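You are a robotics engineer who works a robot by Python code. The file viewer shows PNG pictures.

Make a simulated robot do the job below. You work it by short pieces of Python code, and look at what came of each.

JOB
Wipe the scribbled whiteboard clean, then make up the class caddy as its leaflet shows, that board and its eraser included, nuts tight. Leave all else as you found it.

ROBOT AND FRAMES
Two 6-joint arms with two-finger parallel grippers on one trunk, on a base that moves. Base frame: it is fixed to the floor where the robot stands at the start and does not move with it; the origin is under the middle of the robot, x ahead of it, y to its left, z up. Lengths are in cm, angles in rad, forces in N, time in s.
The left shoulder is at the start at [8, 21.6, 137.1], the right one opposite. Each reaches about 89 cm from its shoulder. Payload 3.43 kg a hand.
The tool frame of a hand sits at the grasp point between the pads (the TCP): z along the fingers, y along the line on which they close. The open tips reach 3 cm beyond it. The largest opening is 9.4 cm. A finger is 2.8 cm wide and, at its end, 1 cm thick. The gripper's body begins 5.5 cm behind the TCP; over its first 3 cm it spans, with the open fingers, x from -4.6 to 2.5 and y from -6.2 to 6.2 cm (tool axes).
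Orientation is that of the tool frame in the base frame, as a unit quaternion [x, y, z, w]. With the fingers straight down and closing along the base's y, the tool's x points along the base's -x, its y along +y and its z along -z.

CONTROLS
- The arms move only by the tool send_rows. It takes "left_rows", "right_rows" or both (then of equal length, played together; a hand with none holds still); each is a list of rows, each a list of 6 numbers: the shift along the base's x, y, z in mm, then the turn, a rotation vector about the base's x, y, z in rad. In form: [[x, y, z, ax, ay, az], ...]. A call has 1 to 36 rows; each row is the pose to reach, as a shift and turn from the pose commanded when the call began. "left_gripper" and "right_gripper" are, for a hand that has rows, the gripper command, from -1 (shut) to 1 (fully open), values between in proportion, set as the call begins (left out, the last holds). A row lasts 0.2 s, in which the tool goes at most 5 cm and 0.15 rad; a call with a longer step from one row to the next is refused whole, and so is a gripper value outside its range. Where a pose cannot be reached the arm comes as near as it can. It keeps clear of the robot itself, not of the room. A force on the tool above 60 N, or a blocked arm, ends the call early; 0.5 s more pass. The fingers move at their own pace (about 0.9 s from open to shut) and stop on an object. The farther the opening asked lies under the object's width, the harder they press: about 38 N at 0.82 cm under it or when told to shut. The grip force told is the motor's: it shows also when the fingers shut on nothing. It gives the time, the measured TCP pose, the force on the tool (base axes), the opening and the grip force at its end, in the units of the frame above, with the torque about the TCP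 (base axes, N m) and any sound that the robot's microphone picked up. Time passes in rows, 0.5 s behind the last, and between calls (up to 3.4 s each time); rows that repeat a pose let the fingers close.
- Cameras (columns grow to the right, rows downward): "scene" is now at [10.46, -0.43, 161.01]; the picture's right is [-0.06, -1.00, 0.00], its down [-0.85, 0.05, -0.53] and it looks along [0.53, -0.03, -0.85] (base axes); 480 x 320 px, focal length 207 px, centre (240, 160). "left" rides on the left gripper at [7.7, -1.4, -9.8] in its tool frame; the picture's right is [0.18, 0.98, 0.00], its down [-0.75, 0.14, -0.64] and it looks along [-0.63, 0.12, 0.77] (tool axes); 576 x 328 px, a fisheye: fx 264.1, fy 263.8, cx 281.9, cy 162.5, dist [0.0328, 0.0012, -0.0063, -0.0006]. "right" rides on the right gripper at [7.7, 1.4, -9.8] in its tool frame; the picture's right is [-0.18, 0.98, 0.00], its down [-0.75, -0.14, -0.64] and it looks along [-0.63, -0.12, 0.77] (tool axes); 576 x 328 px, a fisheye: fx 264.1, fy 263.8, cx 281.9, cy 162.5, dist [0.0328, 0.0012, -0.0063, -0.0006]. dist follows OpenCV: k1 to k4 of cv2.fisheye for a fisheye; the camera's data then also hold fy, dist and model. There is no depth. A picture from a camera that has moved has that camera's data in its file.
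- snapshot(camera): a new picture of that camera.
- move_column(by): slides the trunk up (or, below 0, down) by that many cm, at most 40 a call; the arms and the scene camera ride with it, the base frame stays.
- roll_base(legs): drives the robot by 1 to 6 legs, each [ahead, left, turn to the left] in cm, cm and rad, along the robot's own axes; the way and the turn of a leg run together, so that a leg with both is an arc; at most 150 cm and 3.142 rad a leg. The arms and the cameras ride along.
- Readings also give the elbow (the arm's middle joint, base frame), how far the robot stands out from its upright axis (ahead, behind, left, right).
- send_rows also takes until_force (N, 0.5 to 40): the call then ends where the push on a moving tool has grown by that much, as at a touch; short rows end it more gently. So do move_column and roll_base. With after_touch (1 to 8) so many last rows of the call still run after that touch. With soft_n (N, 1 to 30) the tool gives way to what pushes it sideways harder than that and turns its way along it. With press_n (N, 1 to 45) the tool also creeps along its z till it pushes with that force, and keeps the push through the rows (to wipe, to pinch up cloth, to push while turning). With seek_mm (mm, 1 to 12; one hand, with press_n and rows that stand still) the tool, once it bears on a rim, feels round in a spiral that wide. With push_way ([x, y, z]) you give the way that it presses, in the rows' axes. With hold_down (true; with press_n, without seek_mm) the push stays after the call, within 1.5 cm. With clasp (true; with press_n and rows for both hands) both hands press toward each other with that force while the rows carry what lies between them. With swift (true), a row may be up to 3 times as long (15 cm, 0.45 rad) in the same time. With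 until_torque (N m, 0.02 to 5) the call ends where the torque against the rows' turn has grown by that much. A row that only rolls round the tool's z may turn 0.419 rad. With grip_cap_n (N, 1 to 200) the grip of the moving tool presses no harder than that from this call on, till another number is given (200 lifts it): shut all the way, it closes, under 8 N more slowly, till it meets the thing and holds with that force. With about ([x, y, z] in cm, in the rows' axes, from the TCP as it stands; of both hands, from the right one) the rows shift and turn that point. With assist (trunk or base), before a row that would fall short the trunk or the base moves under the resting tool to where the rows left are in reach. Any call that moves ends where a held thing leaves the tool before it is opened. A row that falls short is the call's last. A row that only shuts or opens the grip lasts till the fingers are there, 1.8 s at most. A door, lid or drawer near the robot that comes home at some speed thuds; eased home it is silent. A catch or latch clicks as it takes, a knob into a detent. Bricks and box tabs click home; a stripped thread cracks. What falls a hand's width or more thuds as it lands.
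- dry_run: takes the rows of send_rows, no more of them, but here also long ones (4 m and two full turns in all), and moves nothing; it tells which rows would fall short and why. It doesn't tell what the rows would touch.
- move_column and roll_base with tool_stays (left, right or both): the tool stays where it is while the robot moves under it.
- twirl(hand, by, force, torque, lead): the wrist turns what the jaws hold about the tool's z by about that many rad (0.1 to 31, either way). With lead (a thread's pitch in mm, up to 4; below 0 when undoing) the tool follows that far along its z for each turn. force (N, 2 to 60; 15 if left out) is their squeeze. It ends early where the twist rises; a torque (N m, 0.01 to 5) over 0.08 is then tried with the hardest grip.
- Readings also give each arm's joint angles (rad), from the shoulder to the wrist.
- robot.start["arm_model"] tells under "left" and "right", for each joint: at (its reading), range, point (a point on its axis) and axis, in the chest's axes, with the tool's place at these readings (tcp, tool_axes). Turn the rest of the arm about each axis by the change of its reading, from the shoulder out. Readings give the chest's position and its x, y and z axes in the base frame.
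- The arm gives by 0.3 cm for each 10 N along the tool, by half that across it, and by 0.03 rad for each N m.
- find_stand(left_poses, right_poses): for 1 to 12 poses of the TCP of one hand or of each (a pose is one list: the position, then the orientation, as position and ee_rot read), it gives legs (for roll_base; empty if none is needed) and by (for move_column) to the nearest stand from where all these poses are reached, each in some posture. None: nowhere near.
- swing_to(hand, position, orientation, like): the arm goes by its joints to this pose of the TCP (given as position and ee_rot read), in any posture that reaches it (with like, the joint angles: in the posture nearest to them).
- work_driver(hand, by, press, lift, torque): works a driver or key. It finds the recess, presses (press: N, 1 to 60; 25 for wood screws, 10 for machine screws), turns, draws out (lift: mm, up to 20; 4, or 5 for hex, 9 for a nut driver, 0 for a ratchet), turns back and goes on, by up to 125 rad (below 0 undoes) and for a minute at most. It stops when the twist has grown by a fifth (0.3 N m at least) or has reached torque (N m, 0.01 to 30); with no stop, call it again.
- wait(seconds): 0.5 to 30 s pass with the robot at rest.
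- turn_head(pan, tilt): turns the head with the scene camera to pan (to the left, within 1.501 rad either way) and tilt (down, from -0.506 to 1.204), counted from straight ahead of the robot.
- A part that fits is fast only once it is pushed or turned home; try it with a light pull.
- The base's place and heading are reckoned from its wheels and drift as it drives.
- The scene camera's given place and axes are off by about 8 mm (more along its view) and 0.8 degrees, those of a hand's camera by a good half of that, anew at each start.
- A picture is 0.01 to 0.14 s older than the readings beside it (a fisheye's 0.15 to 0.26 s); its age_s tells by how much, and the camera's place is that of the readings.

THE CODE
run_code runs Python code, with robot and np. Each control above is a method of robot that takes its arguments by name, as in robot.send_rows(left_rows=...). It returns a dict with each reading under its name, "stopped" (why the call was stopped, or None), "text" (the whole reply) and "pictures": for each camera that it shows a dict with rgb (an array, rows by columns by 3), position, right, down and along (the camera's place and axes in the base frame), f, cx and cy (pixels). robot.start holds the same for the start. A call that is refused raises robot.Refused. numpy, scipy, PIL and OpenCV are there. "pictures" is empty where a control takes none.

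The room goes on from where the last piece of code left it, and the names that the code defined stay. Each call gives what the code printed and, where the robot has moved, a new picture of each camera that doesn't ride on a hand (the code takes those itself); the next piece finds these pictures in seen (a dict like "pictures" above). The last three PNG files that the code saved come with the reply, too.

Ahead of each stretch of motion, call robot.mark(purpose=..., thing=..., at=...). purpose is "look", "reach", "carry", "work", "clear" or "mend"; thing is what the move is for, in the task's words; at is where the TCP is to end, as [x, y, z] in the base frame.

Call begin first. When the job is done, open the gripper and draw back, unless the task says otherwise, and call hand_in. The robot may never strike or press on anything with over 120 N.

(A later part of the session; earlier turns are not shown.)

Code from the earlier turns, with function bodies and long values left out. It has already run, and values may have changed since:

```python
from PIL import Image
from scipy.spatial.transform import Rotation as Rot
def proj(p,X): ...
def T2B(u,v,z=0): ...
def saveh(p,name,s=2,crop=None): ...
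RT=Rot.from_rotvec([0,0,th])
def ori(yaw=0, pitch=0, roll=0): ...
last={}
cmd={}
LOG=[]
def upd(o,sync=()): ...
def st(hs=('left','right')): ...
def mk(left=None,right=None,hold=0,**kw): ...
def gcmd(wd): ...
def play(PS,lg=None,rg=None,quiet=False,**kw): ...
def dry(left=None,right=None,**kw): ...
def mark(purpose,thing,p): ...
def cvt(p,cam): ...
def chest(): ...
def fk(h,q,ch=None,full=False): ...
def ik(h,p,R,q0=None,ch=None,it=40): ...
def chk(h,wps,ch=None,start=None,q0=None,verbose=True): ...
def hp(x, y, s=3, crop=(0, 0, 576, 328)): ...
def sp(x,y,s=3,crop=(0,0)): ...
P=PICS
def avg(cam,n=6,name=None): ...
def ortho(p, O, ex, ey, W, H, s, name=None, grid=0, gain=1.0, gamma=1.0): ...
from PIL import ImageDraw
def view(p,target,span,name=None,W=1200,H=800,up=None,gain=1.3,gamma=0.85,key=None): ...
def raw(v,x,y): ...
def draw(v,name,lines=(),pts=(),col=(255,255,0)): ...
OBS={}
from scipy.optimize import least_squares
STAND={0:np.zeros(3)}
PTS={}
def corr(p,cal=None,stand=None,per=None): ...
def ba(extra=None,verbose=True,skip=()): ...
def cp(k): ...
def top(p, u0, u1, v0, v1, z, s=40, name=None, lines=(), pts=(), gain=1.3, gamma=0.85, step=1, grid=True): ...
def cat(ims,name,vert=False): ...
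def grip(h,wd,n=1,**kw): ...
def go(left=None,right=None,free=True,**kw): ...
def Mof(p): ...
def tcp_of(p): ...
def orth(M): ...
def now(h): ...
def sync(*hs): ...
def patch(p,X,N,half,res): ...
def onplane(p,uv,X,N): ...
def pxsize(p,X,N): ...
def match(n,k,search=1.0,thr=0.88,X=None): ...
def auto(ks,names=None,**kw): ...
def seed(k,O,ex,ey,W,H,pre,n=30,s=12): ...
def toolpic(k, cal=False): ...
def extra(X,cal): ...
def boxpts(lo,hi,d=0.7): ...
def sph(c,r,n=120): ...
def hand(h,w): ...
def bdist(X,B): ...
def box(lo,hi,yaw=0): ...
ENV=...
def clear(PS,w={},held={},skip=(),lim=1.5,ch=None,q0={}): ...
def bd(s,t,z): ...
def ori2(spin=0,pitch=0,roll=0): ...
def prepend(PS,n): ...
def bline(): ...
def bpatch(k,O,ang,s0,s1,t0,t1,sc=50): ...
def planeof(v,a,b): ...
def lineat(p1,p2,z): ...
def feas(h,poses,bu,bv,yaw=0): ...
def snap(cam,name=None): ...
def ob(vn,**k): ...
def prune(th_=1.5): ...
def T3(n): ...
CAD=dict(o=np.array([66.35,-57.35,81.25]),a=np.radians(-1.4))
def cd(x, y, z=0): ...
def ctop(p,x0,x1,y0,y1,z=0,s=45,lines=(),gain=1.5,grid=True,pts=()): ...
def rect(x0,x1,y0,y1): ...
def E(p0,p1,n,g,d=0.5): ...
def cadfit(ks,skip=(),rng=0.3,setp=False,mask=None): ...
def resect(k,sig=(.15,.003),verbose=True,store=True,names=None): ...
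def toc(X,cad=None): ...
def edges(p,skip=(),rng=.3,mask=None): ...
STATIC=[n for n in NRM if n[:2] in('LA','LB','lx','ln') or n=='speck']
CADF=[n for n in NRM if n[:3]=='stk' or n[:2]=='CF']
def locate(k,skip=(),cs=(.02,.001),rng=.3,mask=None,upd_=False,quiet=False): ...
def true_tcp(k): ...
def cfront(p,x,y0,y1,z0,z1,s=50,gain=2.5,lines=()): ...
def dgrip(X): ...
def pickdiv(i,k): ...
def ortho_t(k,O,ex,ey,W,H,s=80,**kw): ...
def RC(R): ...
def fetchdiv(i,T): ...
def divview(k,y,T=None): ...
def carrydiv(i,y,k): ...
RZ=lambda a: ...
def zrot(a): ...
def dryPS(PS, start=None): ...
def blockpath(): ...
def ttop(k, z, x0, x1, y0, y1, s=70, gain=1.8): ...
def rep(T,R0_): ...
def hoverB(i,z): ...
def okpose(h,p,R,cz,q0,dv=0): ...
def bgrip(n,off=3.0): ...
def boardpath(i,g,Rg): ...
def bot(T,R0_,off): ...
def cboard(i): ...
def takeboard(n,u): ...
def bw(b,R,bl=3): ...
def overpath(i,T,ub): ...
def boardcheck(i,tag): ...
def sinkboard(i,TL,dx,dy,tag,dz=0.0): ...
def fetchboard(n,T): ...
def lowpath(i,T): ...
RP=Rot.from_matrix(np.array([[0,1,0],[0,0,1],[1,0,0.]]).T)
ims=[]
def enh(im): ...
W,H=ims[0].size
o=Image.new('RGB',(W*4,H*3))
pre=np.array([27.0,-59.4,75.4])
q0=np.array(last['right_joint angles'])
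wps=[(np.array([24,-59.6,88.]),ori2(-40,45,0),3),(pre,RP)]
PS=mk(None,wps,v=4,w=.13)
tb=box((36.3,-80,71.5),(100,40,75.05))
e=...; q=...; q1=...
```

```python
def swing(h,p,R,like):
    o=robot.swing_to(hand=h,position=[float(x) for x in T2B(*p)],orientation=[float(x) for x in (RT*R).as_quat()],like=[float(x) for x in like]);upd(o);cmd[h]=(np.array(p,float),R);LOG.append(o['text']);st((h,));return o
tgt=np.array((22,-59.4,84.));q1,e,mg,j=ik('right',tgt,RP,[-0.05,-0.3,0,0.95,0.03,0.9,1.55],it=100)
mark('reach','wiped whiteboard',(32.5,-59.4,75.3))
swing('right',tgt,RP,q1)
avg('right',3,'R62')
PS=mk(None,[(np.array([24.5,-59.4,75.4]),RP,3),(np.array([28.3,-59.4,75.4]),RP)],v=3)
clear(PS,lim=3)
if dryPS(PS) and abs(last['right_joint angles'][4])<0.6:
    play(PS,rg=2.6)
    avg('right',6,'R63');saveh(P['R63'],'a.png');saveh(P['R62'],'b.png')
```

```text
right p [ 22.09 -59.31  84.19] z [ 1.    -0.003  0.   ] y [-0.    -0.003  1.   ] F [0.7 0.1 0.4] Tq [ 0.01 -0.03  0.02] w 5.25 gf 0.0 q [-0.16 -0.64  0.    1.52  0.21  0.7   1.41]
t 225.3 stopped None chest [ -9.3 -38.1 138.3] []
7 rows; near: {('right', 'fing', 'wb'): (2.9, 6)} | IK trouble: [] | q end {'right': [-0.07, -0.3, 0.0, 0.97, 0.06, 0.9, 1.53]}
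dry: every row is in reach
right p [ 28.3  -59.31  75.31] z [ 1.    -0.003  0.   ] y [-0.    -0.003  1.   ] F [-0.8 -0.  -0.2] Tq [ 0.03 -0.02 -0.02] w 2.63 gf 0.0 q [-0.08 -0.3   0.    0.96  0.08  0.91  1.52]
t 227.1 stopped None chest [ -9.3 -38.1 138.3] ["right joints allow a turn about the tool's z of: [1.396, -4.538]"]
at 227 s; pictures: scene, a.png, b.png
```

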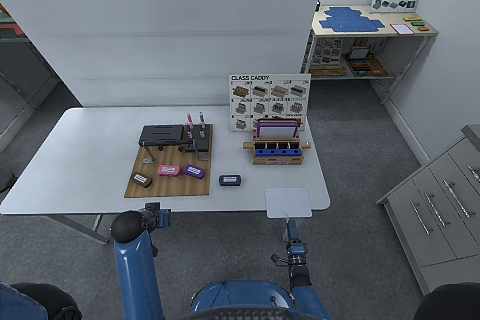

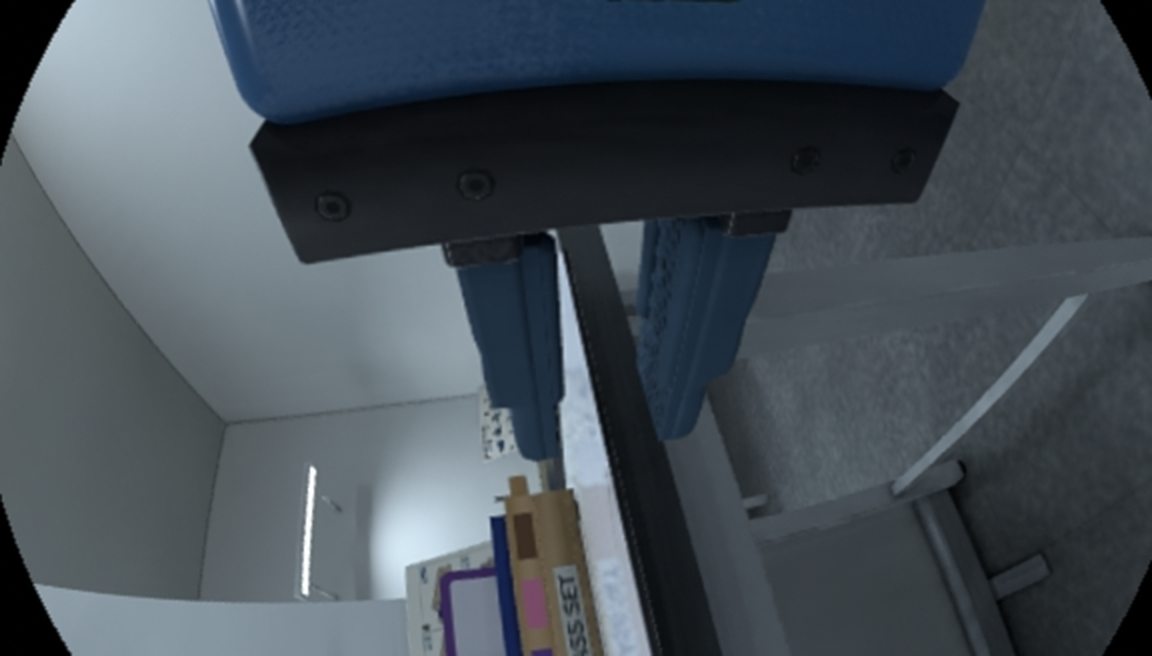

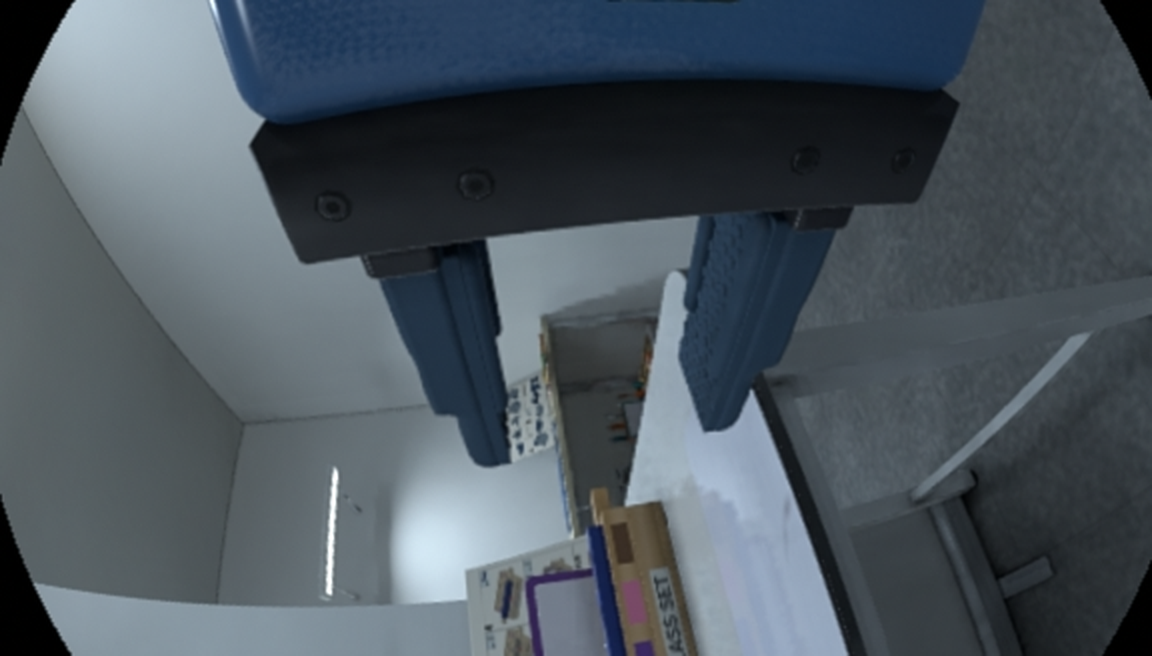

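```python
def front(p,u,v0,v1,z0,z1,s=80,gain=1.5):
    im=Image.fromarray(ortho(p,(u,v1,z1),(0,-1,0),(0,0,-1),v1-v0,z1-z0,s,gain=gain,gamma=.8));dr=ImageDraw.Draw(im,'RGBA')
    for z in np.arange(np.ceil(z0*2)/2,z1,.5): y=(z1-z)*s-.5;dr.line([(0,y),(im.width,y)],fill=(0,255,255,50));dr.text((2,y-10),'%g'%z,fill=(255,255,0))
    for v in np.arange(np.ceil(v0),v1): x=(v1-v)*s-.5;dr.line([(x,0),(x,10)],fill=(0,255,255,200));dr.text((x+2,2),'%g'%v,fill=(255,255,0))
    return im
print(true_tcp('R63')[0],true_tcp('R63')[1].as_matrix().round(4),now('right')[0])
cat([front(cp('R63'),33.1,-70,-52,73.5,77.5,100),top(cp('R62'),31,38,-70,-52,75.35,100,grid=False)],'a',True)
```

```text
[ 28.413 -59.286  75.339] [[ 0.005  0.     1.   ]
 [ 1.    -0.003 -0.005]
 [ 0.003  1.    -0.   ]] [ 28.413 -59.286  75.339]
at 227 s; pictures: a.png
```

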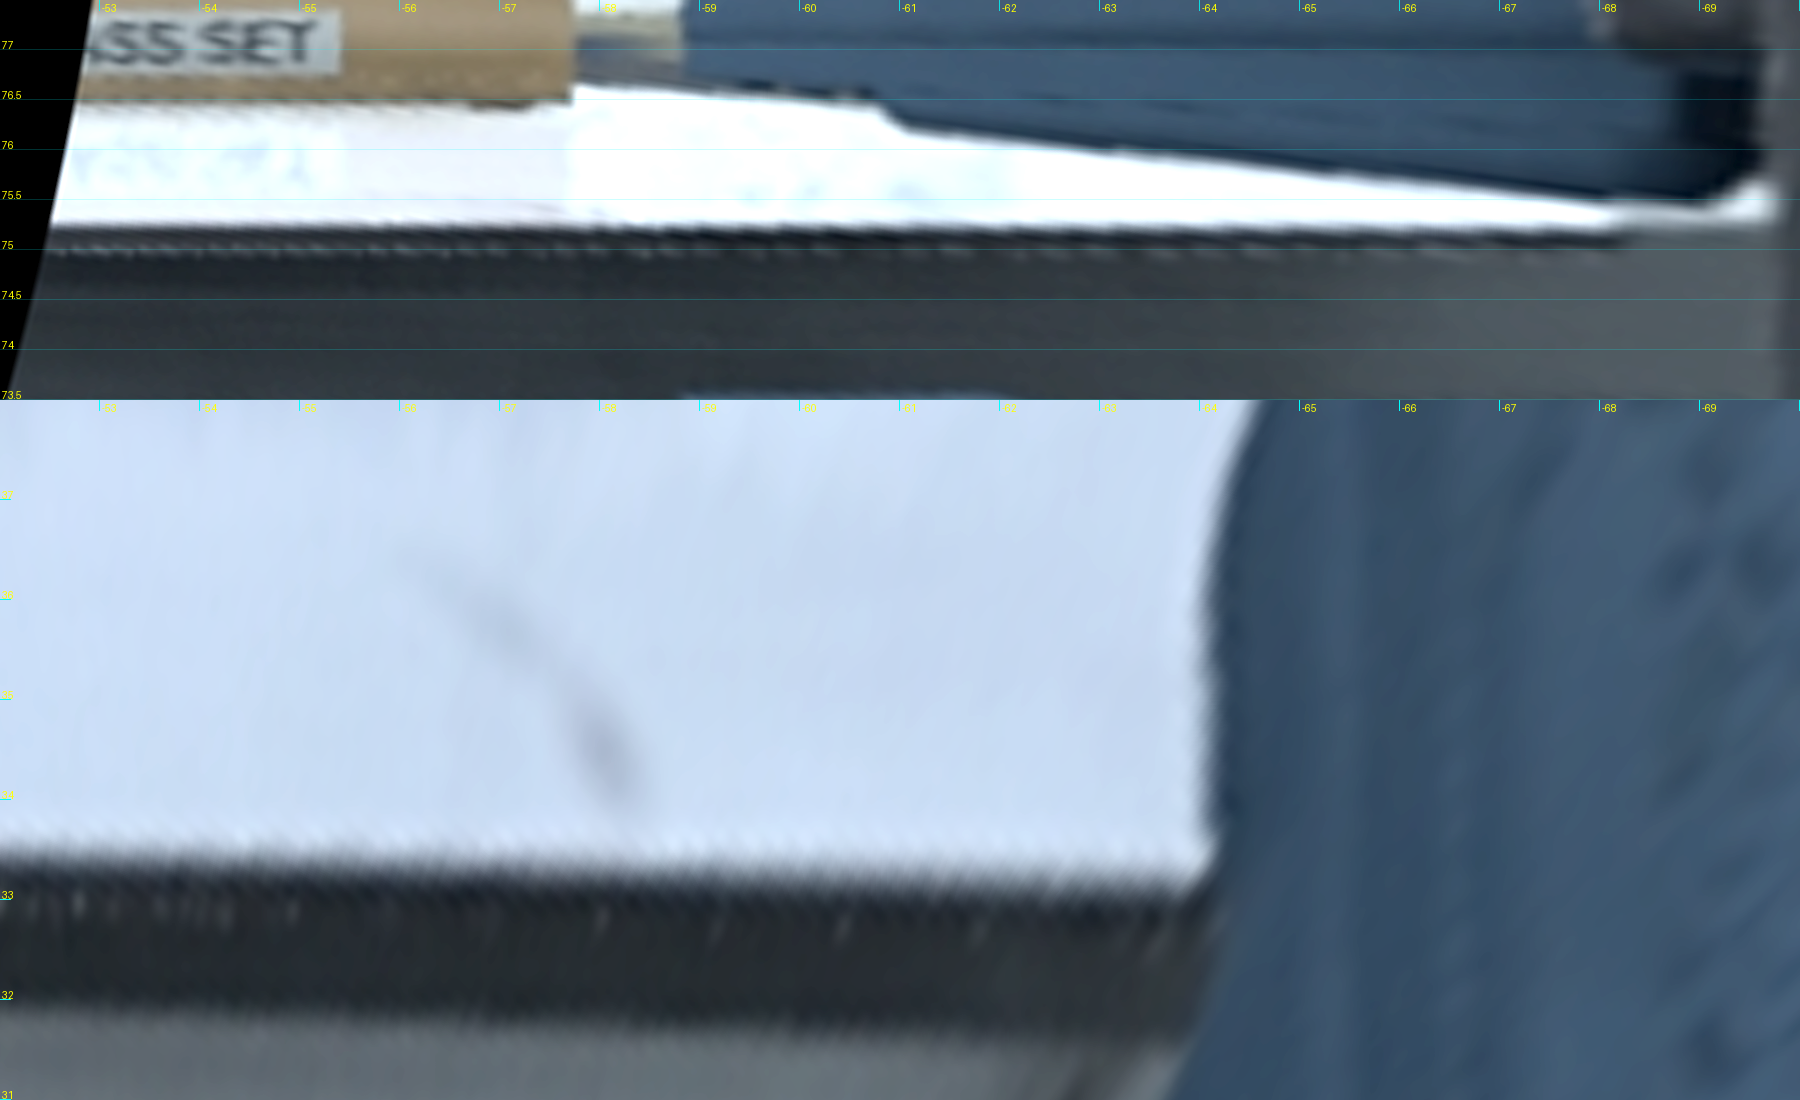

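```python
go(None,[(np.array([32.5,-59.4,75.2]),RP)],v=1.5,until_force=4)
print(now('right')[0])
avg('right',4,'R64')
cat([front(cp('R64'),33.3,-70,-54,73.5,77.5,100),Image.fromarray(P['R64']['rgb']).resize((1152,656)).rotate(180)],'a',True)
```

```text
right p [ 32.33 -59.36  75.15] z [1.    0.003 0.001] y [-0.001  0.003  1.   ] F [ 0.   0.6 -0.4] Tq [-0.01  0.03 -0.07] w 2.63 gf 0.2 q [-0.04 -0.2   0.    0.89  0.02  0.88  1.55]
t 229.3 stopped None chest [ -9.2 -38.1 138.3] ["right joints allow a turn about the tool's z of: [1.396, -4.538]"]
[ 32.489 -59.354  75.153]
at 229 s; pictures: scene, a.png
```

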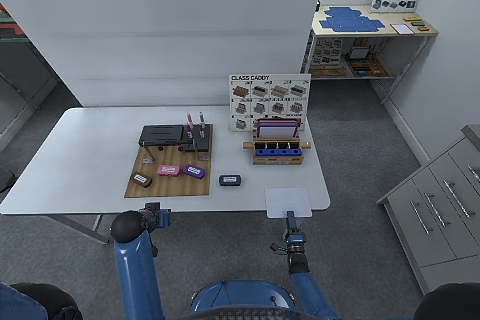

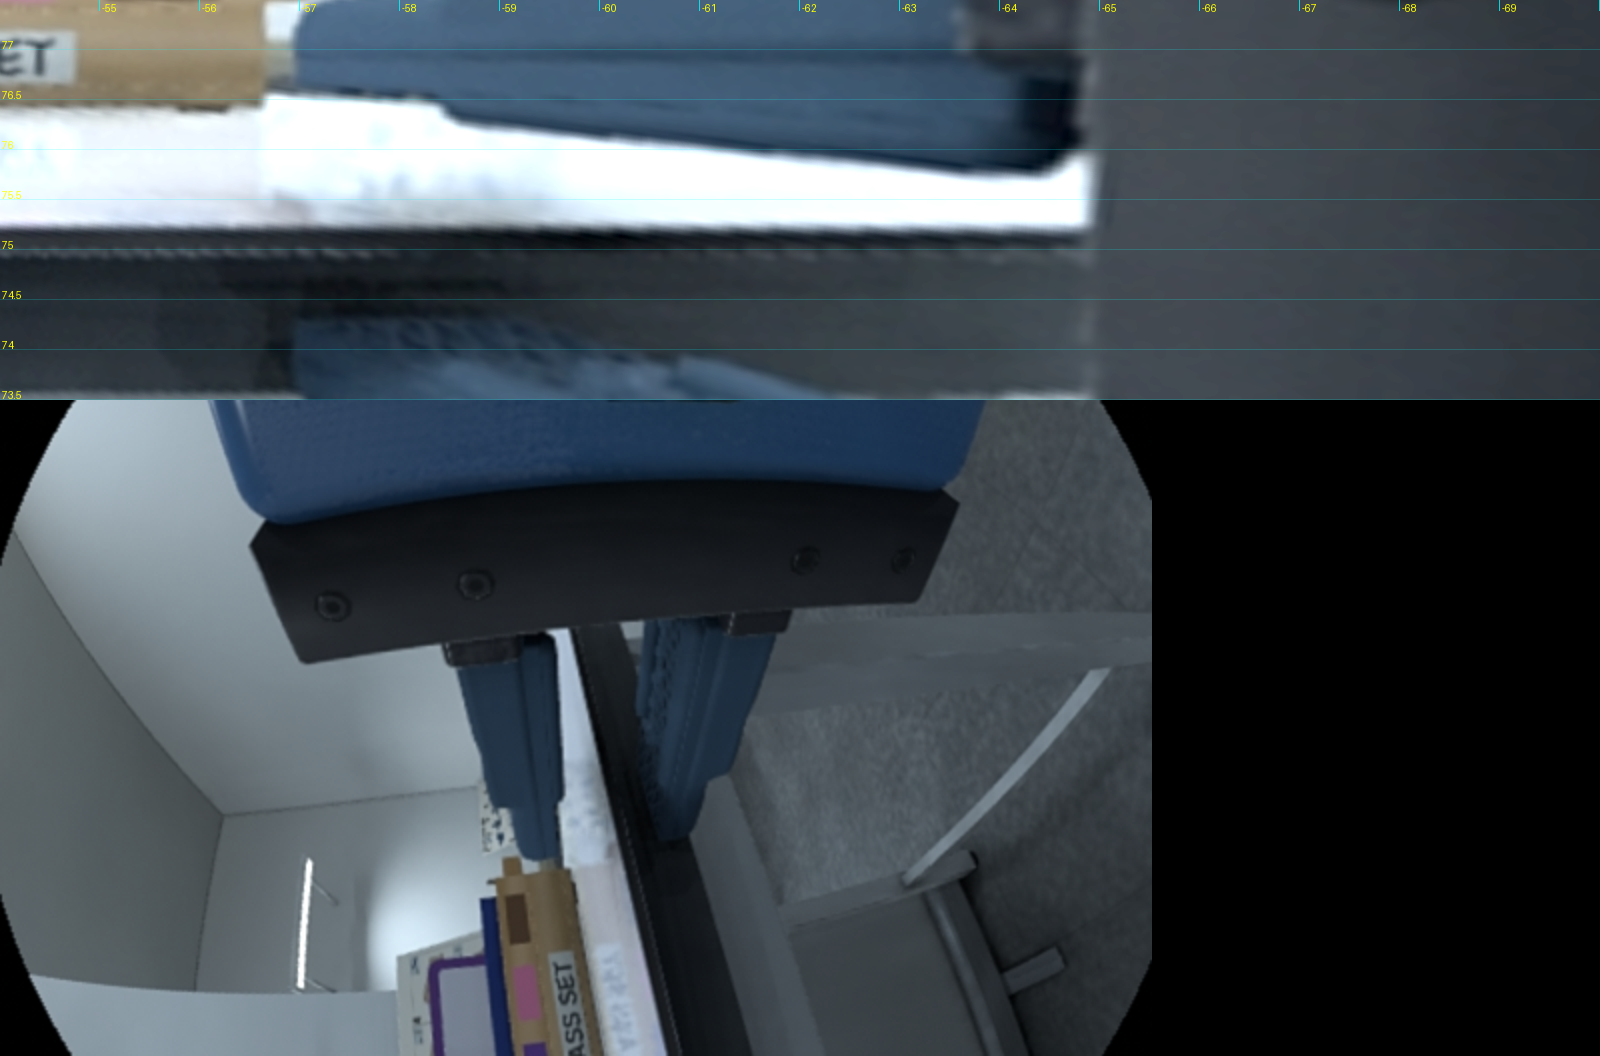

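```python
grip('right',0,n=5)
avg('right',4,'R65');avg('left',4,'L65');avg('scene',4,'S65');TG=now('right');print(TG[0])
WBP=boxpts((-9.8,-.15,0.8),(9.8,.15,14.8),1.0)
def simswing(h,qa,qb,held=None,w=0.3,skip=(),n=21,ch=None,extra={}):
    res={};zs=[]
    for t in np.linspace(0,1,n):
        q=qa+(qb-qa)*t;Pp,M=fk(h,q,ch);D=hand(h,w)
        if held is not None: D['held']=held
        for a,x in D.items():
            X=Pp+x@M.T
            for b,B in {**ENV,**extra}.items():
                if b in skip: continue
                d=bdist(X,B).min()
                if d<min(6,res.get((a,b),(99,))[0]): res[(a,b)]=(round(float(d),1),round(float(t),2))
        zs.append(Pp.round(0).tolist())
    print(res,zs[::4])
for lift in [(28,-59.4,86),(25,-59.4,88),(30,-59.4,90)]:
  qa,e,mg,j=ik('right',np.array(lift,float),RP,None,it=100)
  tgt=np.array([27,-66,95.]);Rt=ori2(90,25,0)
  qb,e,mg,j=ik('right',tgt,Rt,[0.3,-.5,0,2.4,0,-1.5,-1.7],it=100);print(qa.round(2),qb.round(2),e,mg,j)
  simswing('right',qa,qb,WBP,skip=('wb',))
c,C=chest()
for cz in (140,142,143.5,146):
    ch=(np.array([20.8,-29,cz]),C)
    print(cz,[ (np.round(r[0],2).tolist(),round(r[2],2),r[3]) for r in [ik('right',cd(6.12,0,z),RC(ori(90)),qb,ch,it=100) for z in (16.0,9.6)]])
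```

```text
right p [ 32.34 -59.36  75.11] z [ 1.     0.004 -0.   ] y [0.    0.003 1.   ] F [-0.8 -0.   0.1] Tq [ 0.03 -0.   -0.03] w 0.22 gf 37.6 q [-0.04 -0.2   0.    0.88  0.02  0.88  1.55]
t 230.8 stopped None chest [ -9.2 -38.1 138.3] ['left_mean force: [0.35, 0.11, 0.2]', 'right_mean force: [0.04, -0.03, -0.17]', "right joints allow a turn about the tool's z of: [1.396, -4.538]"]
[ 32.502 -59.355  75.118]
[-0.07 -0.56  0.    1.58  0.1   0.55  1.49] [ 0.27 -0.36  0.    2.38  0.12 -1.6  -1.84] 0.00375034814911724 0.18804225800481422 3
{('held', 'table'): (-2.1, 0.45)} [[28.0, -59.0, 86.0], [32.0, -61.0, 86.0], [34.0, -62.0, 87.0], [34.0, -64.0, 89.0], [31.0, -65.0, 92.0], [27.0, -66.0, 95.0]]
[-0.1  -0.66  0.    1.69  0.14  0.54  1.45] [ 0.27 -0.36  0.    2.38  0.12 -1.6  -1.84] 0.00375034814911724 0.18804225800481422 3
{('held', 'table'): (-2.0, 0.5)} [[25.0, -59.0, 88.0], [30.0, -60.0, 88.0], [32.0, -62.0, 88.0], [33.0, -63.0, 90.0], [31.0, -65.0, 92.0], [27.0, -66.0, 95.0]]
[-0.06 -0.57  0.    1.74  0.1   0.41  1.48] [ 0.27 -0.36  0.    2.38  0.12 -1.6  -1.84] 0.00375034814911724 0.18804225800481422 3
{('held', 'table'): (-1.1, 0.5)} [[30.0, -59.0, 90.0], [33.0, -61.0, 90.0], [34.0, -62.0, 90.0], [34.0, -64.0, 91.0], [31.0, -65.0, 93.0], [27.0, -66.0, 95.0]]
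140 [([0.13, 0.31, 0.0, 1.73, 0.0, -2.04, -1.7], np.float64(-0.03), 5), ([0.13, 0.27, 0.0, 1.59, 0.0, -1.85, -1.7], np.float64(0.15), 5)]
142 [([0.13, 0.3, 0.0, 1.69, 0.0, -1.98, -1.7], np.float64(0.02), 5), ([0.13, 0.26, 0.0, 1.53, 0.0, -1.79, -1.7], np.float64(0.21), 5)]
143.5 [([0.13, 0.28, 0.0, 1.65, 0.0, -1.94, -1.7], np.float64(0.07), 5), ([0.13, 0.26, 0.0, 1.49, 0.0, -1.75, -1.7], np.float64(0.26), 5)]
146 [([0.13, 0.27, 0.0, 1.6, 0.0, -1.87, -1.7], np.float64(0.14), 5), ([0.13, 0.26, 0.0, 1.42, 0.0, -1.67, -1.7], np.float64(0.34), 5)]
at 231 s; pictures: scene
```

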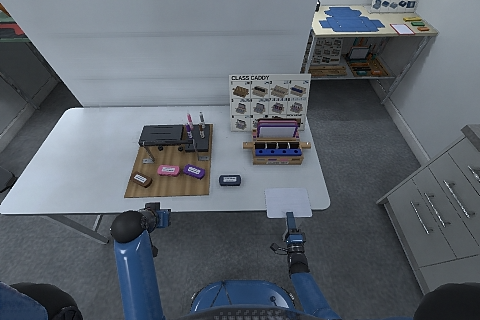

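```python
c,C=chest();ch=(c+[0,0,5.5],C)
lift=np.array([28,-59.4,92.])
qa,e,mg,j=ik('right',lift+[0,0,5.5],RP,None,ch,it=100)
tgt=np.array([27,-66,100.5]);Rt=ori2(90,25,0)
qb,e,mg,j=ik('right',tgt,Rt,[0.3,-.5,0,2.4,0,-1.5,-1.7],ch,it=100);print(qa.round(2),qb.round(2),e,mg,j)
simswing('right',qa,qb,WBP,skip=('wb',),ch=ch)
sync('right');p0=cmd['right'][0]
PS=mk(None,[(p0+[0,0,3],RP,1.5),(lift,RP)],v=3)
if dryPS(PS):
    mark('carry','wiped whiteboard',cd(6.12,0,9.6))
    play(PS)
    avg('right',4,'R66');avg('left',4,'L66');avg('scene',4,'S66');saveh(P['L66'],'a.png')
```

```text
[-0.07 -0.65  0.    1.84  0.13  0.38  1.45] [ 0.27 -0.36  0.    2.38  0.12 -1.6  -1.84] 0.00375034814911724 0.18804225800481422 3
{('held', 'table'): (5.2, 0.55)} [[28.0, -59.0, 97.0], [31.0, -60.0, 97.0], [33.0, -62.0, 97.0], [33.0, -63.0, 97.0], [31.0, -65.0, 98.0], [27.0, -66.0, 101.0]]
dry: every row is in reach
right p [ 27.88 -59.58  92.31] z [ 1.     0.002 -0.002] y [0.002 0.002 1.   ] F [ 0.1 -0.2  0. ] Tq [ 0.04  0.02 -0.03] w 0.22 gf 38.2 q [-0.03 -0.65  0.    1.85  0.01  0.37  1.56]
t 232.7 stopped None chest [ -9.3 -38.1 138.3] ["right joints allow a turn about the tool's z of: [1.396, -4.538]"]
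at 233 s; pictures: scene, a.png
```

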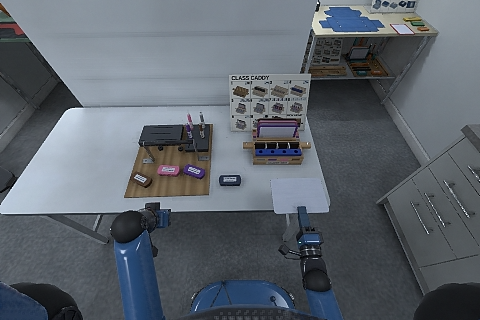

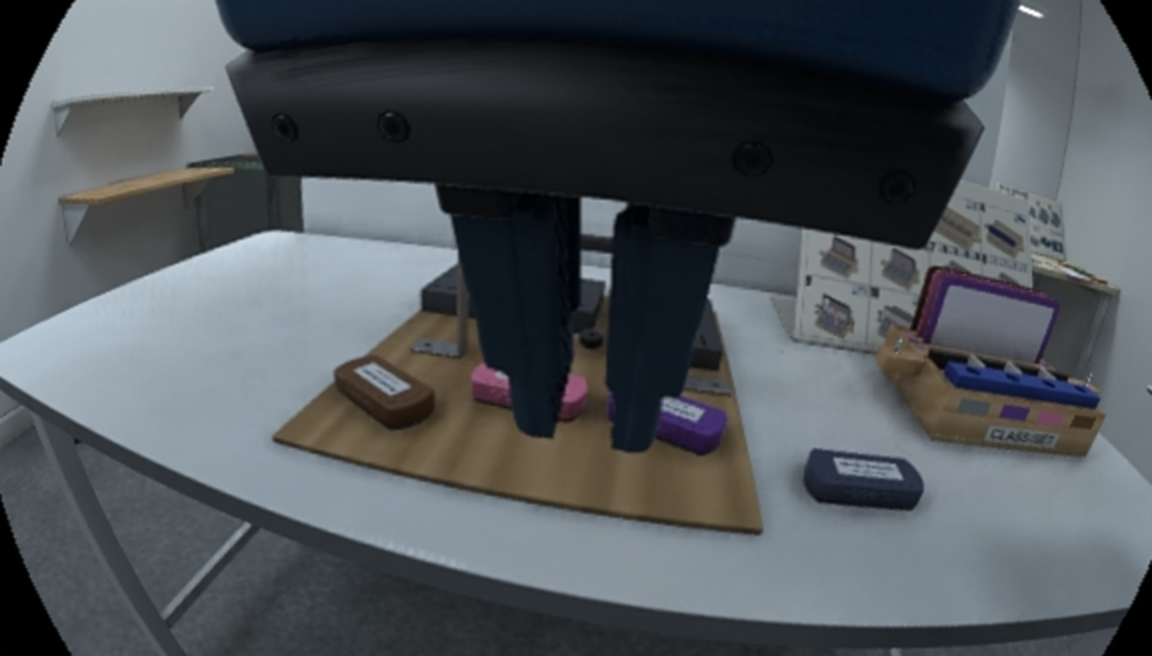

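```python
o=robot.move_column(by=5.5);upd(o);sync()
swing('right',tgt,Rt,qb)
avg('right',3,'R67');avg('scene',3,'S67');saveh(P['R67'],'a.png')
q=last['right_joint angles']
if abs(q[4])<0.6 and last['right_gripper_width']>0.15:
    c,C=chest();d=C.T@(np.array([20.1,-29.0,0])-[c[0],c[1],0]);print(d)
    o=robot.roll_base(legs=[[float(d[0]),float(d[1]),0.0]]);upd(o);st();CUR=4;sync()
    avg('scene',5,'S68');avg('left',4,'L68');avg('right',4,'R68');saveh(P['L68'],'a.png');saveh(P['R68'],'b.png')
```

```text
Traceback (most recent call last):
  File "code129", line 3, in <module>
    swing('right',tgt,Rt,qb)
    ~~~~~^^^^^^^^^^^^^^^^^^^
  File "code124", line 3, in swing
    o=robot.swing_to(hand=h,position=[float(x) for x in T2B(*p)],orientation=[float(x) for x in (RT*R).as_quat()],like=[float(x) for x in like]);upd(o);cmd[h]=(np.array(p,float),R);LOG.append(o['text']);st((h,));return o
Refused: it found no way there; nothing moved
at 234 s; pictures: scene
```

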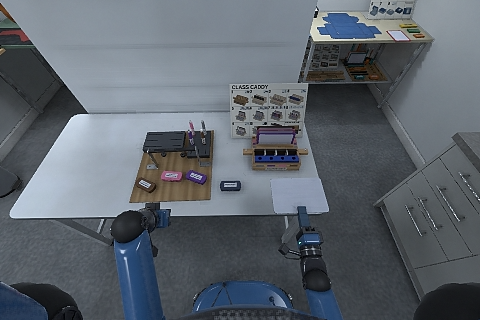

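```python
st(('right',));sync('right');qa=np.array(last['right_joint angles'])
def jpath(h,qs,n):
    # poses along a joint path, tied to the present pose
    qs=np.array(qs,float);s=np.r_[0,np.cumsum(np.abs(np.diff(qs,axis=0)).max(1))];out=[]
    P0,M0=fk(h,qs[0]);dp=cmd[h][0]-P0;dR=cmd[h][1]*Rot.from_matrix(M0).inv()
    wt=np.ones(n);wt[0]=wt[-1]=.35;wt[1]=wt[-2]=.75
    for t in np.cumsum(wt)/wt.sum()*s[-1]:
        q=np.array([np.interp(t,s,qs[:,i]) for i in range(7)]);Pp,M=fk(h,q);out.append((Pp+dp,dR*Rot.from_matrix(M)))
    return {h:out}
for tg,R_ in [((27,-66,100.5),ori2(90,25,0)),((30,-62,100.5),ori2(90,30,0)),((33,-60,100.5),ori2(90,35,0)),((30,-62,100.5),ori2(0,30,0))]:
    qb,e,mg,j=ik('right',np.array(tg,float),R_,[0.3,-.5,0,2.4,0,-1.5,-1.0],it=100);print(tg,qb.round(2))
    PS=jpath('right',[qa,qb],28);dryPS(PS)
```

```text
right p [ 27.81 -59.68  97.7 ] z [ 1.     0.002 -0.002] y [0.002 0.002 1.   ] F [-0.4  0.1 -0.3] Tq [0.   0.03 0.01] w 0.22 gf 38.1 q [-0.03 -0.65  0.    1.85  0.    0.37  1.56]
t 233.9 stopped None chest [ -9.2 -38.1 143.8] []
(27, -66, 100.5) [ 0.28 -0.36  0.    2.38  0.12 -1.6  -1.84]
dry: every row is in reach
(30, -62, 100.5) [ 0.08 -0.35  0.    2.34  0.05 -1.48 -1.66]
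dry: every row is in reach
(33, -60, 100.5) [-0.02 -0.31  0.    2.29  0.   -1.36 -1.58]
dry: every row is in reach
(30, -62, 100.5) [ 0.08 -0.35  0.    2.34  0.05 -1.48 -0.09]
dry: every row is in reach
at 234 s; pictures: scene
```

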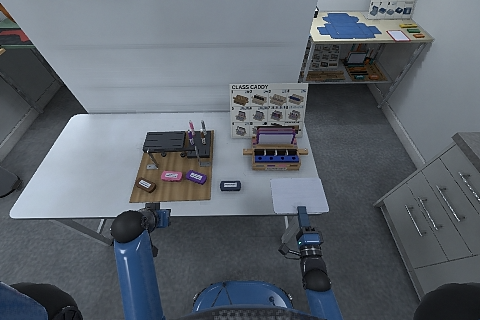

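```python
tgt=np.array([27.5,-65.5,100.5]);Rt=ori2(90,25,0)
qb,e,mg,j=ik('right',tgt,Rt,[0.3,-.5,0,2.4,0,-1.5,-1.7],it=100)
qm=qa+(qb-qa)*0.35;qm[0]=qa[0];qm[4]=0
PS=jpath('right',[qa,qm,qb],32);ps=[cmd['right']]+PS['right']
print('max step',max((b[1]*a[1].inv()).magnitude() for a,b in zip(ps,ps[1:])),ps[-1][0])
clear(PS,held={'right':WBP},skip=('wb',),lim=6)
if dryPS(PS):
    play(PS)
    avg('right',3,'R67');avg('scene',3,'S67');saveh(P['R67'],'a.png')
    q=last['right_joint angles']
    if abs(q[4])<0.6 and last['right_gripper_width']>0.15 and not last['stopped']:
        c,C=chest();d=C.T@(np.array([20.1,-29.0,0])-[c[0],c[1],0]);print(d)
        o=robot.roll_base(legs=[[float(d[0]),float(d[1]),0.0]]);upd(o);st();CUR=4;sync()
        avg('scene',5,'S68');avg('left',4,'L68');avg('right',4,'R68');saveh(P['L68'],'a.png');saveh(P['R68'],'b.png')
```

```text
max step 0.11845932767215551 [ 27.495 -65.442 100.207]
32 rows; near: {('right', 'held', 'table'): (4.98, 16)} | IK trouble: [] | q end {'right': [0.24, -0.35, 0.0, 2.36, 0.11, -1.59, -1.81]}
dry: every row is in reach
right p [ 27.43 -65.58 100.53] z [ 0.417  0.007 -0.909] y [-0.909  0.003 -0.417] F [ 0.   0.4 -0.3] Tq [0.03 0.03 0.01] w 0.22 gf 38.0 q [ 0.25 -0.34  0.    2.37  0.12 -1.61 -1.81]
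t 240.7 stopped None chest [ -9.2 -38.1 143.8] ["right joints allow a turn about the tool's z of: [4.712, -1.047]"]
[29.123  9.758  0.005]
left p [ 58.63  -3.08 101.39] z [ 0.465 -0.009 -0.885] y [ 0.009  1.    -0.006] F [-0.3  0.2  0.2] Tq [-0.01  0.   -0.01] w 1.39 gf 0.1 q [ 0.27 -0.39  0.    2.42  0.12 -1.56 -0.22]
right p [ 57.84 -56.75 100.42] z [ 0.416  0.003 -0.909] y [-0.909  0.007 -0.416] F [-0.5  0.2 -1.1] Tq [0.01 0.02 0.01] w 0.22 gf 38.2 q [ 0.25 -0.34  0.    2.37  0.12 -1.61 -1.81]
t 243.4 stopped None chest [ 21.4 -29.1 143.8] []
at 243 s; pictures: scene, a.png, b.png
```

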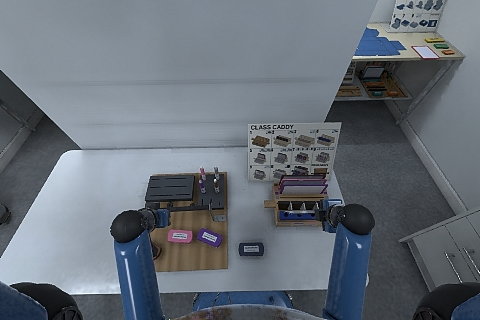

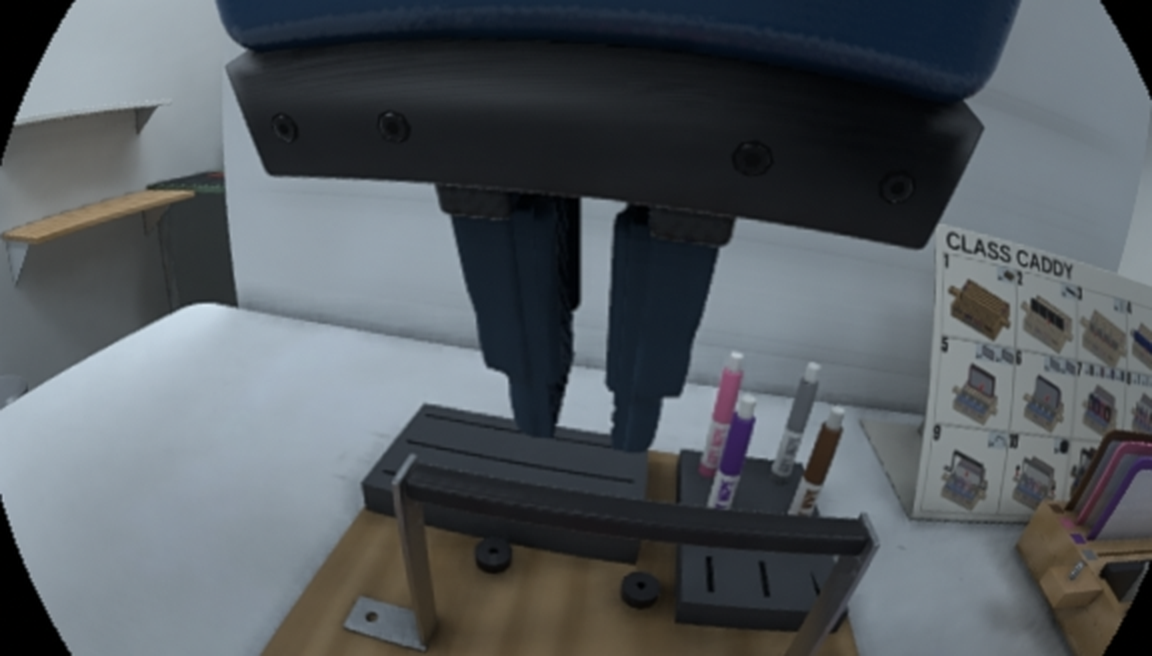

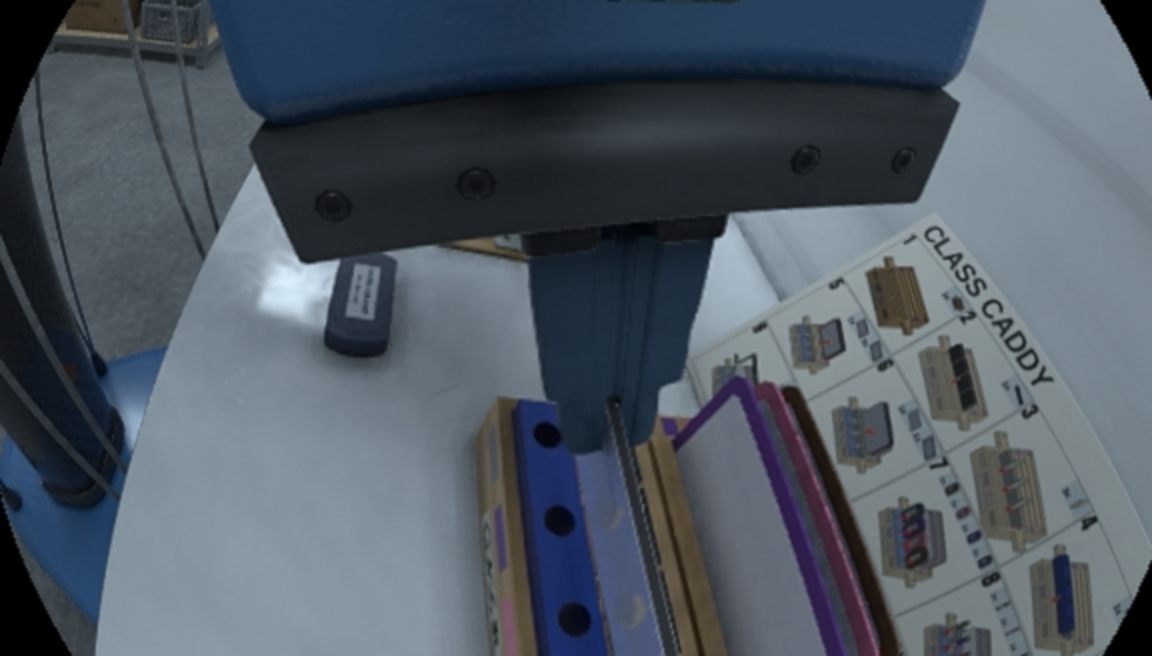

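```python
def fitstand(s,ks,init=(0,0,0)):
    STAND[s]=np.array(init,float)
    for srch in (2.0,0.8):
        M_={k:{n:match(n,k,search=srch) for n in STATIC+CADF if n in PTS and len(OBS[n])>=3} for k in ks}
        M_={k:{n:m for n,m in d.items() if m} for k,d in M_.items()}
        def f(x):
            r=[]
            for i,k in enumerate(ks):
                if not M_[k]: continue
                per=x[3+6*i:9+6*i];q=corr(P[k],stand={s:x[:3]},per=per)
                r+=[(proj(q,np.array([PTS[n] for n in M_[k]]))-np.array(list(M_[k].values()))).ravel()/0.7]
            return np.r_[np.concatenate(r),(x[3:].reshape(-1,6)/np.r_[[.09]*3,[.0022]*3]).ravel(),x[2]/0.01]
        x=least_squares(f,np.r_[STAND[s],np.zeros(6*len(ks))],loss='cauchy',x_scale='jac').x;STAND[s]=x[:3]
        print({k:len(d) for k,d in M_.items()},x[:3].round(4),'med',np.median(np.abs(f(x))).round(2))
fitstand(4,['S68','L68','R68'])
for k in ('L68','R68'): locate(k,skip=('mb','fp','mp','s1','s2','s3'))
```

```text
{'S68': 46, 'L68': 45, 'R68': 31} [-0.518 -0.257  0.002] med 0.1
{'S68': 46, 'L68': 45, 'R68': 31} [-0.507 -0.255  0.002] med 0.09
L68 edges 20 static 45 cad 0 med [np.float64(0.2), np.float64(0.1), None] dpos [-0.01 -0.04 -0.02] drot [-0.001  0.001 -0.001] dcad [-0. -0.] 0.0
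R68 edges 36 static 31 cad 0 med [np.float64(0.2), np.float64(0.11), None] dpos [ 0.06  0.02 -0.02] drot [0.    0.001 0.   ] dcad [-0.01  0.  ] 0.01
at 243 s; pictures: none, as the robot has not moved
```

```python
fitstand(3,['S61','L61','R61'],(0.7,-0.2,0))
def rebase(s):
    t=STAND[s].copy();c0=np.array([70,-40,0.]);Ri=RZ(-t[2])
    f=lambda X:Ri@(np.array(X,float)-c0-np.r_[t[:2],0])+c0
    for n in PTS: PTS[n]=f(PTS[n])
    CAD['o']=f(CAD['o']);CAD['a']-=t[2]
    for n,(c,h_,R_) in list(ENV.items()): ENV[n]=(f(c),h_,Ri@R_)
    for k in set(STAND)|{2}:
        a=STAND.get(k,np.zeros(3));STAND[k]=np.r_[(Ri@np.r_[a[:2]-t[:2],0])[:2],a[2]-t[2]]
    return f
f24=rebase(4);print(STAND,CAD)
ENV.pop('wb',None)
for k in ('L68','R68','S68'): locate(k,skip=('mb','fp','mp','s1','s2','s3'))
# the board in the tool frame: scene pictures while it was level, and now
def inhand(k,T,x0=-12,x1=12,z0=-1,z1=17,s=35,y=0.15,gain=1.3):
    p=cp(k);R=T[1].as_matrix();O=T[0]+R@np.array([x0,y,z0]);im=Image.fromarray(ortho(p,O,R[:,0],R[:,2],x1-x0,z1-z0,s,gain=gain,gamma=.85));dr=ImageDraw.Draw(im,'RGBA')
    L=[(-9.8,.8),(9.8,.8),(9.8,14.8),(-9.8,14.8),(-9.8,.8)];dr.line([((a-x0)*s,(b-z0)*s) for a,b in L],fill=(255,0,0,160));return im
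cat([inhand('S65',true_tcp('R65')),inhand('S66',true_tcp('R66'))],'a')
cat([inhand('S67',true_tcp('R67')),inhand('L65',true_tcp('R65'))],'b')
```

```text
{'S61': 42, 'L61': 24, 'R61': 8} [ 0.736  0.132 -0.   ] med 0.1
{'S61': 42, 'L61': 24, 'R61': 8} [ 0.724  0.132 -0.   ] med 0.1
{0: array([ 0.707, -1.267, -0.017]), 1: array([ 0.68 ,  0.135, -0.003]), 4: array([0., 0., 0.]), 3: array([ 1.232,  0.384, -0.002]), 2: array([ 0.508,  0.254, -0.002])} {'o': array([ 66.822, -57.016,  81.25 ]), 'a': np.float64(-0.027208240741081267)}
L68 edges 20 static 45 cad 0 med [np.float64(0.23), np.float64(0.1), None] dpos [-0.01 -0.04 -0.02] drot [-0.001  0.001 -0.001] dcad [-0. -0.] 0.0
R68 edges 36 static 31 cad 0 med [np.float64(0.24), np.float64(0.11), None] dpos [ 0.07  0.02 -0.02] drot [0.    0.001 0.   ] dcad [-0.01  0.  ] 0.01
S68 edges 46 static 46 cad 0 med [np.float64(0.15), np.float64(0.08), None] dpos [0.05 0.02 0.01] drot [ 0.001 -0.003  0.001] dcad [-0. -0.] -0.0
at 243 s; pictures: a.png, b.png
```

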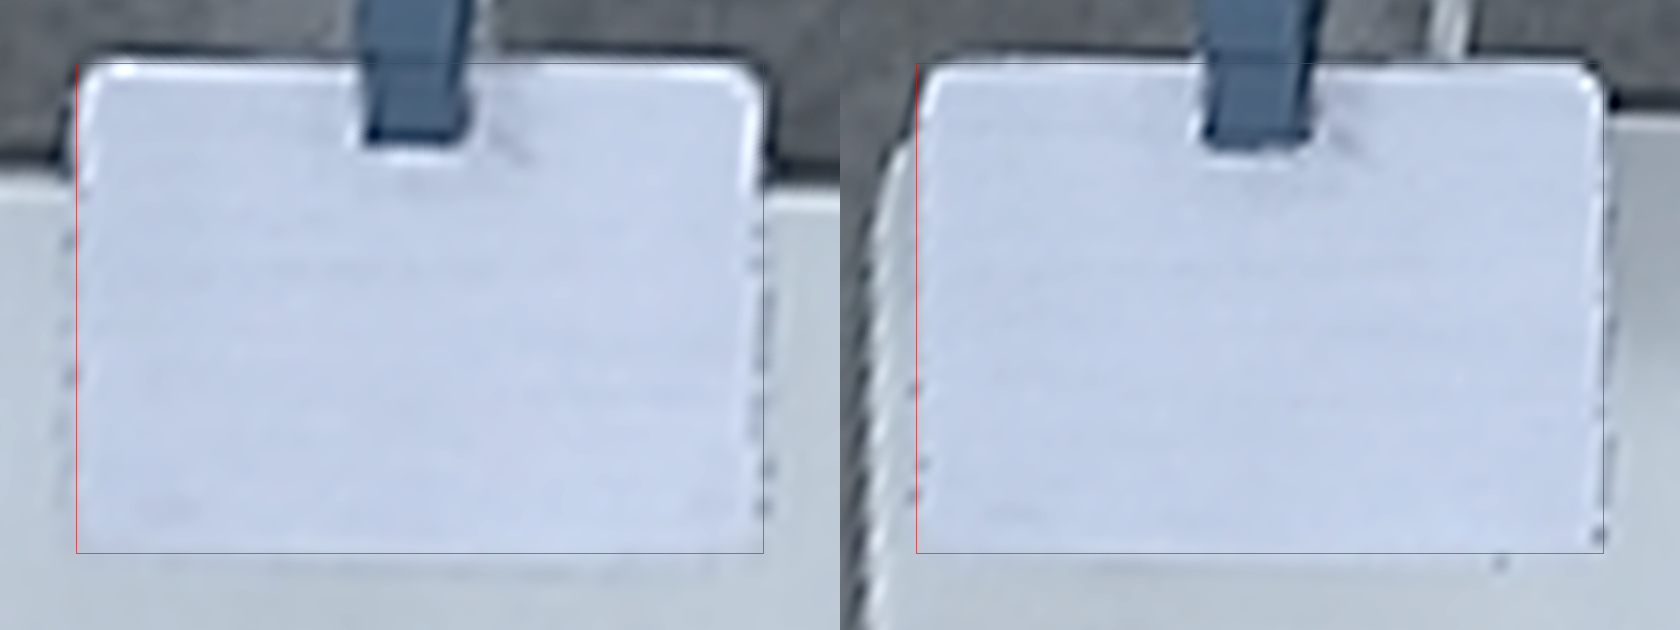

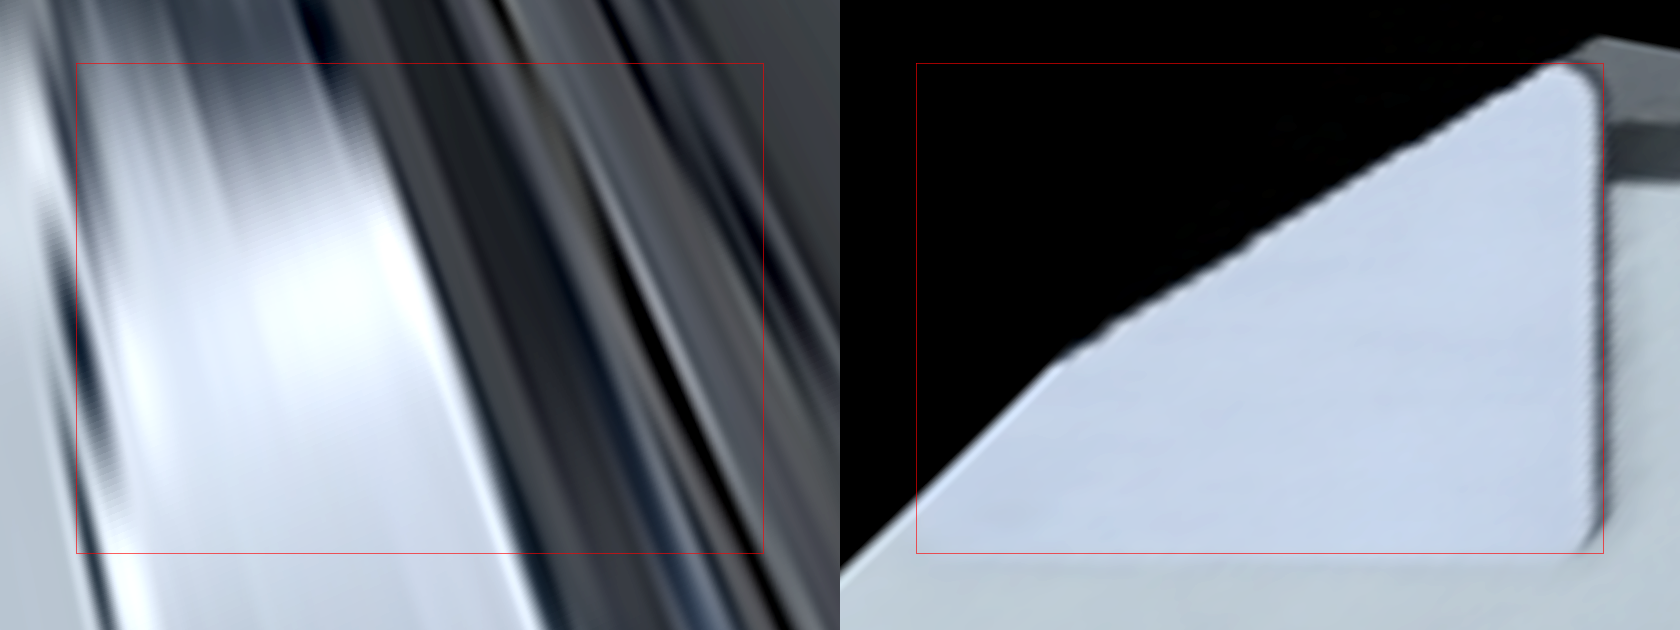

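```python
RW=RC(ori(90));WB0=np.array([-0.05,0,14.8])
def wbw(x,y,z,pitch=0,bl=2): R=RC(ori2(90,pitch,0));return (cd(x,y,z)-R.apply(WB0),R,bl)
sync('right')
PS=mk(None,[wbw(5.2,0,3.0,5),wbw(6.12,0,2.0,0,0.5)],v=2.5,w=.1)
cmd0=cmd['right'];cmd['right']=PS['right'][-1];P2=mk(None,[wbw(6.12,0,0.7)],v=0.5);cmd['right']=cmd0
PS={'right':PS['right']+P2['right']}
clear(PS,held={'right':WBP},lim=1.2)
if dryPS(PS):
    play(PS,until_force=4) if False else play(PS)
    avg('right',6,'R69');TR=locate('R69',skip=('mb','fp','mp','s1','s2','s3'));rep(TR,ori(90));print([toc(TR[0]+TR[1].apply([x,0,14.8]))[0].round(2) for x in (-8.5,8.5)])
    cat([ttop('R69',14.8,-11,6,-3,3,100),ctop(cp('R69'),3,9,-8,11,0,90)],'a',True);saveh(P['R69'],'b.png')
```

```text
14 rows; near: {('right', 'held', 'caddy'): (0.7, 13)} | IK trouble: [] | q end {'right': [0.12, 0.28, 0.0, 1.64, 0.0, -1.92, -1.69]}
dry: every row is in reach
right p [ 72.61 -57.07  96.79] z [ 0.003 -0.003 -1.   ] y [-0.999  0.034 -0.003] F [ 0.2 -0.1 -1.4] Tq [ 0.04 -0.01  0.  ] w 0.22 gf 37.5 q [ 0.12  0.28  0.    1.65  0.   -1.92 -1.68]
t 246.7 stopped None chest [ 21.1 -29.1 143.8] ["right joints allow a turn about the tool's z of: [4.538, -1.222]"]
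R69 edges 0 static 38 cad 0 med [None, np.float64(0.22), None] dpos [0.2  0.16 0.02] drot [ 0.001 -0.002  0.001] dcad [0. 0.] 0.0
tcp in caddy [ 6.081  0.09  15.6  ] rot err [ 0.002 -0.005 -0.004]
[array([6.19, 8.61, 0.81]), array([ 6.12, -8.38,  0.79])]
at 247 s; pictures: scene, a.png, b.png
```

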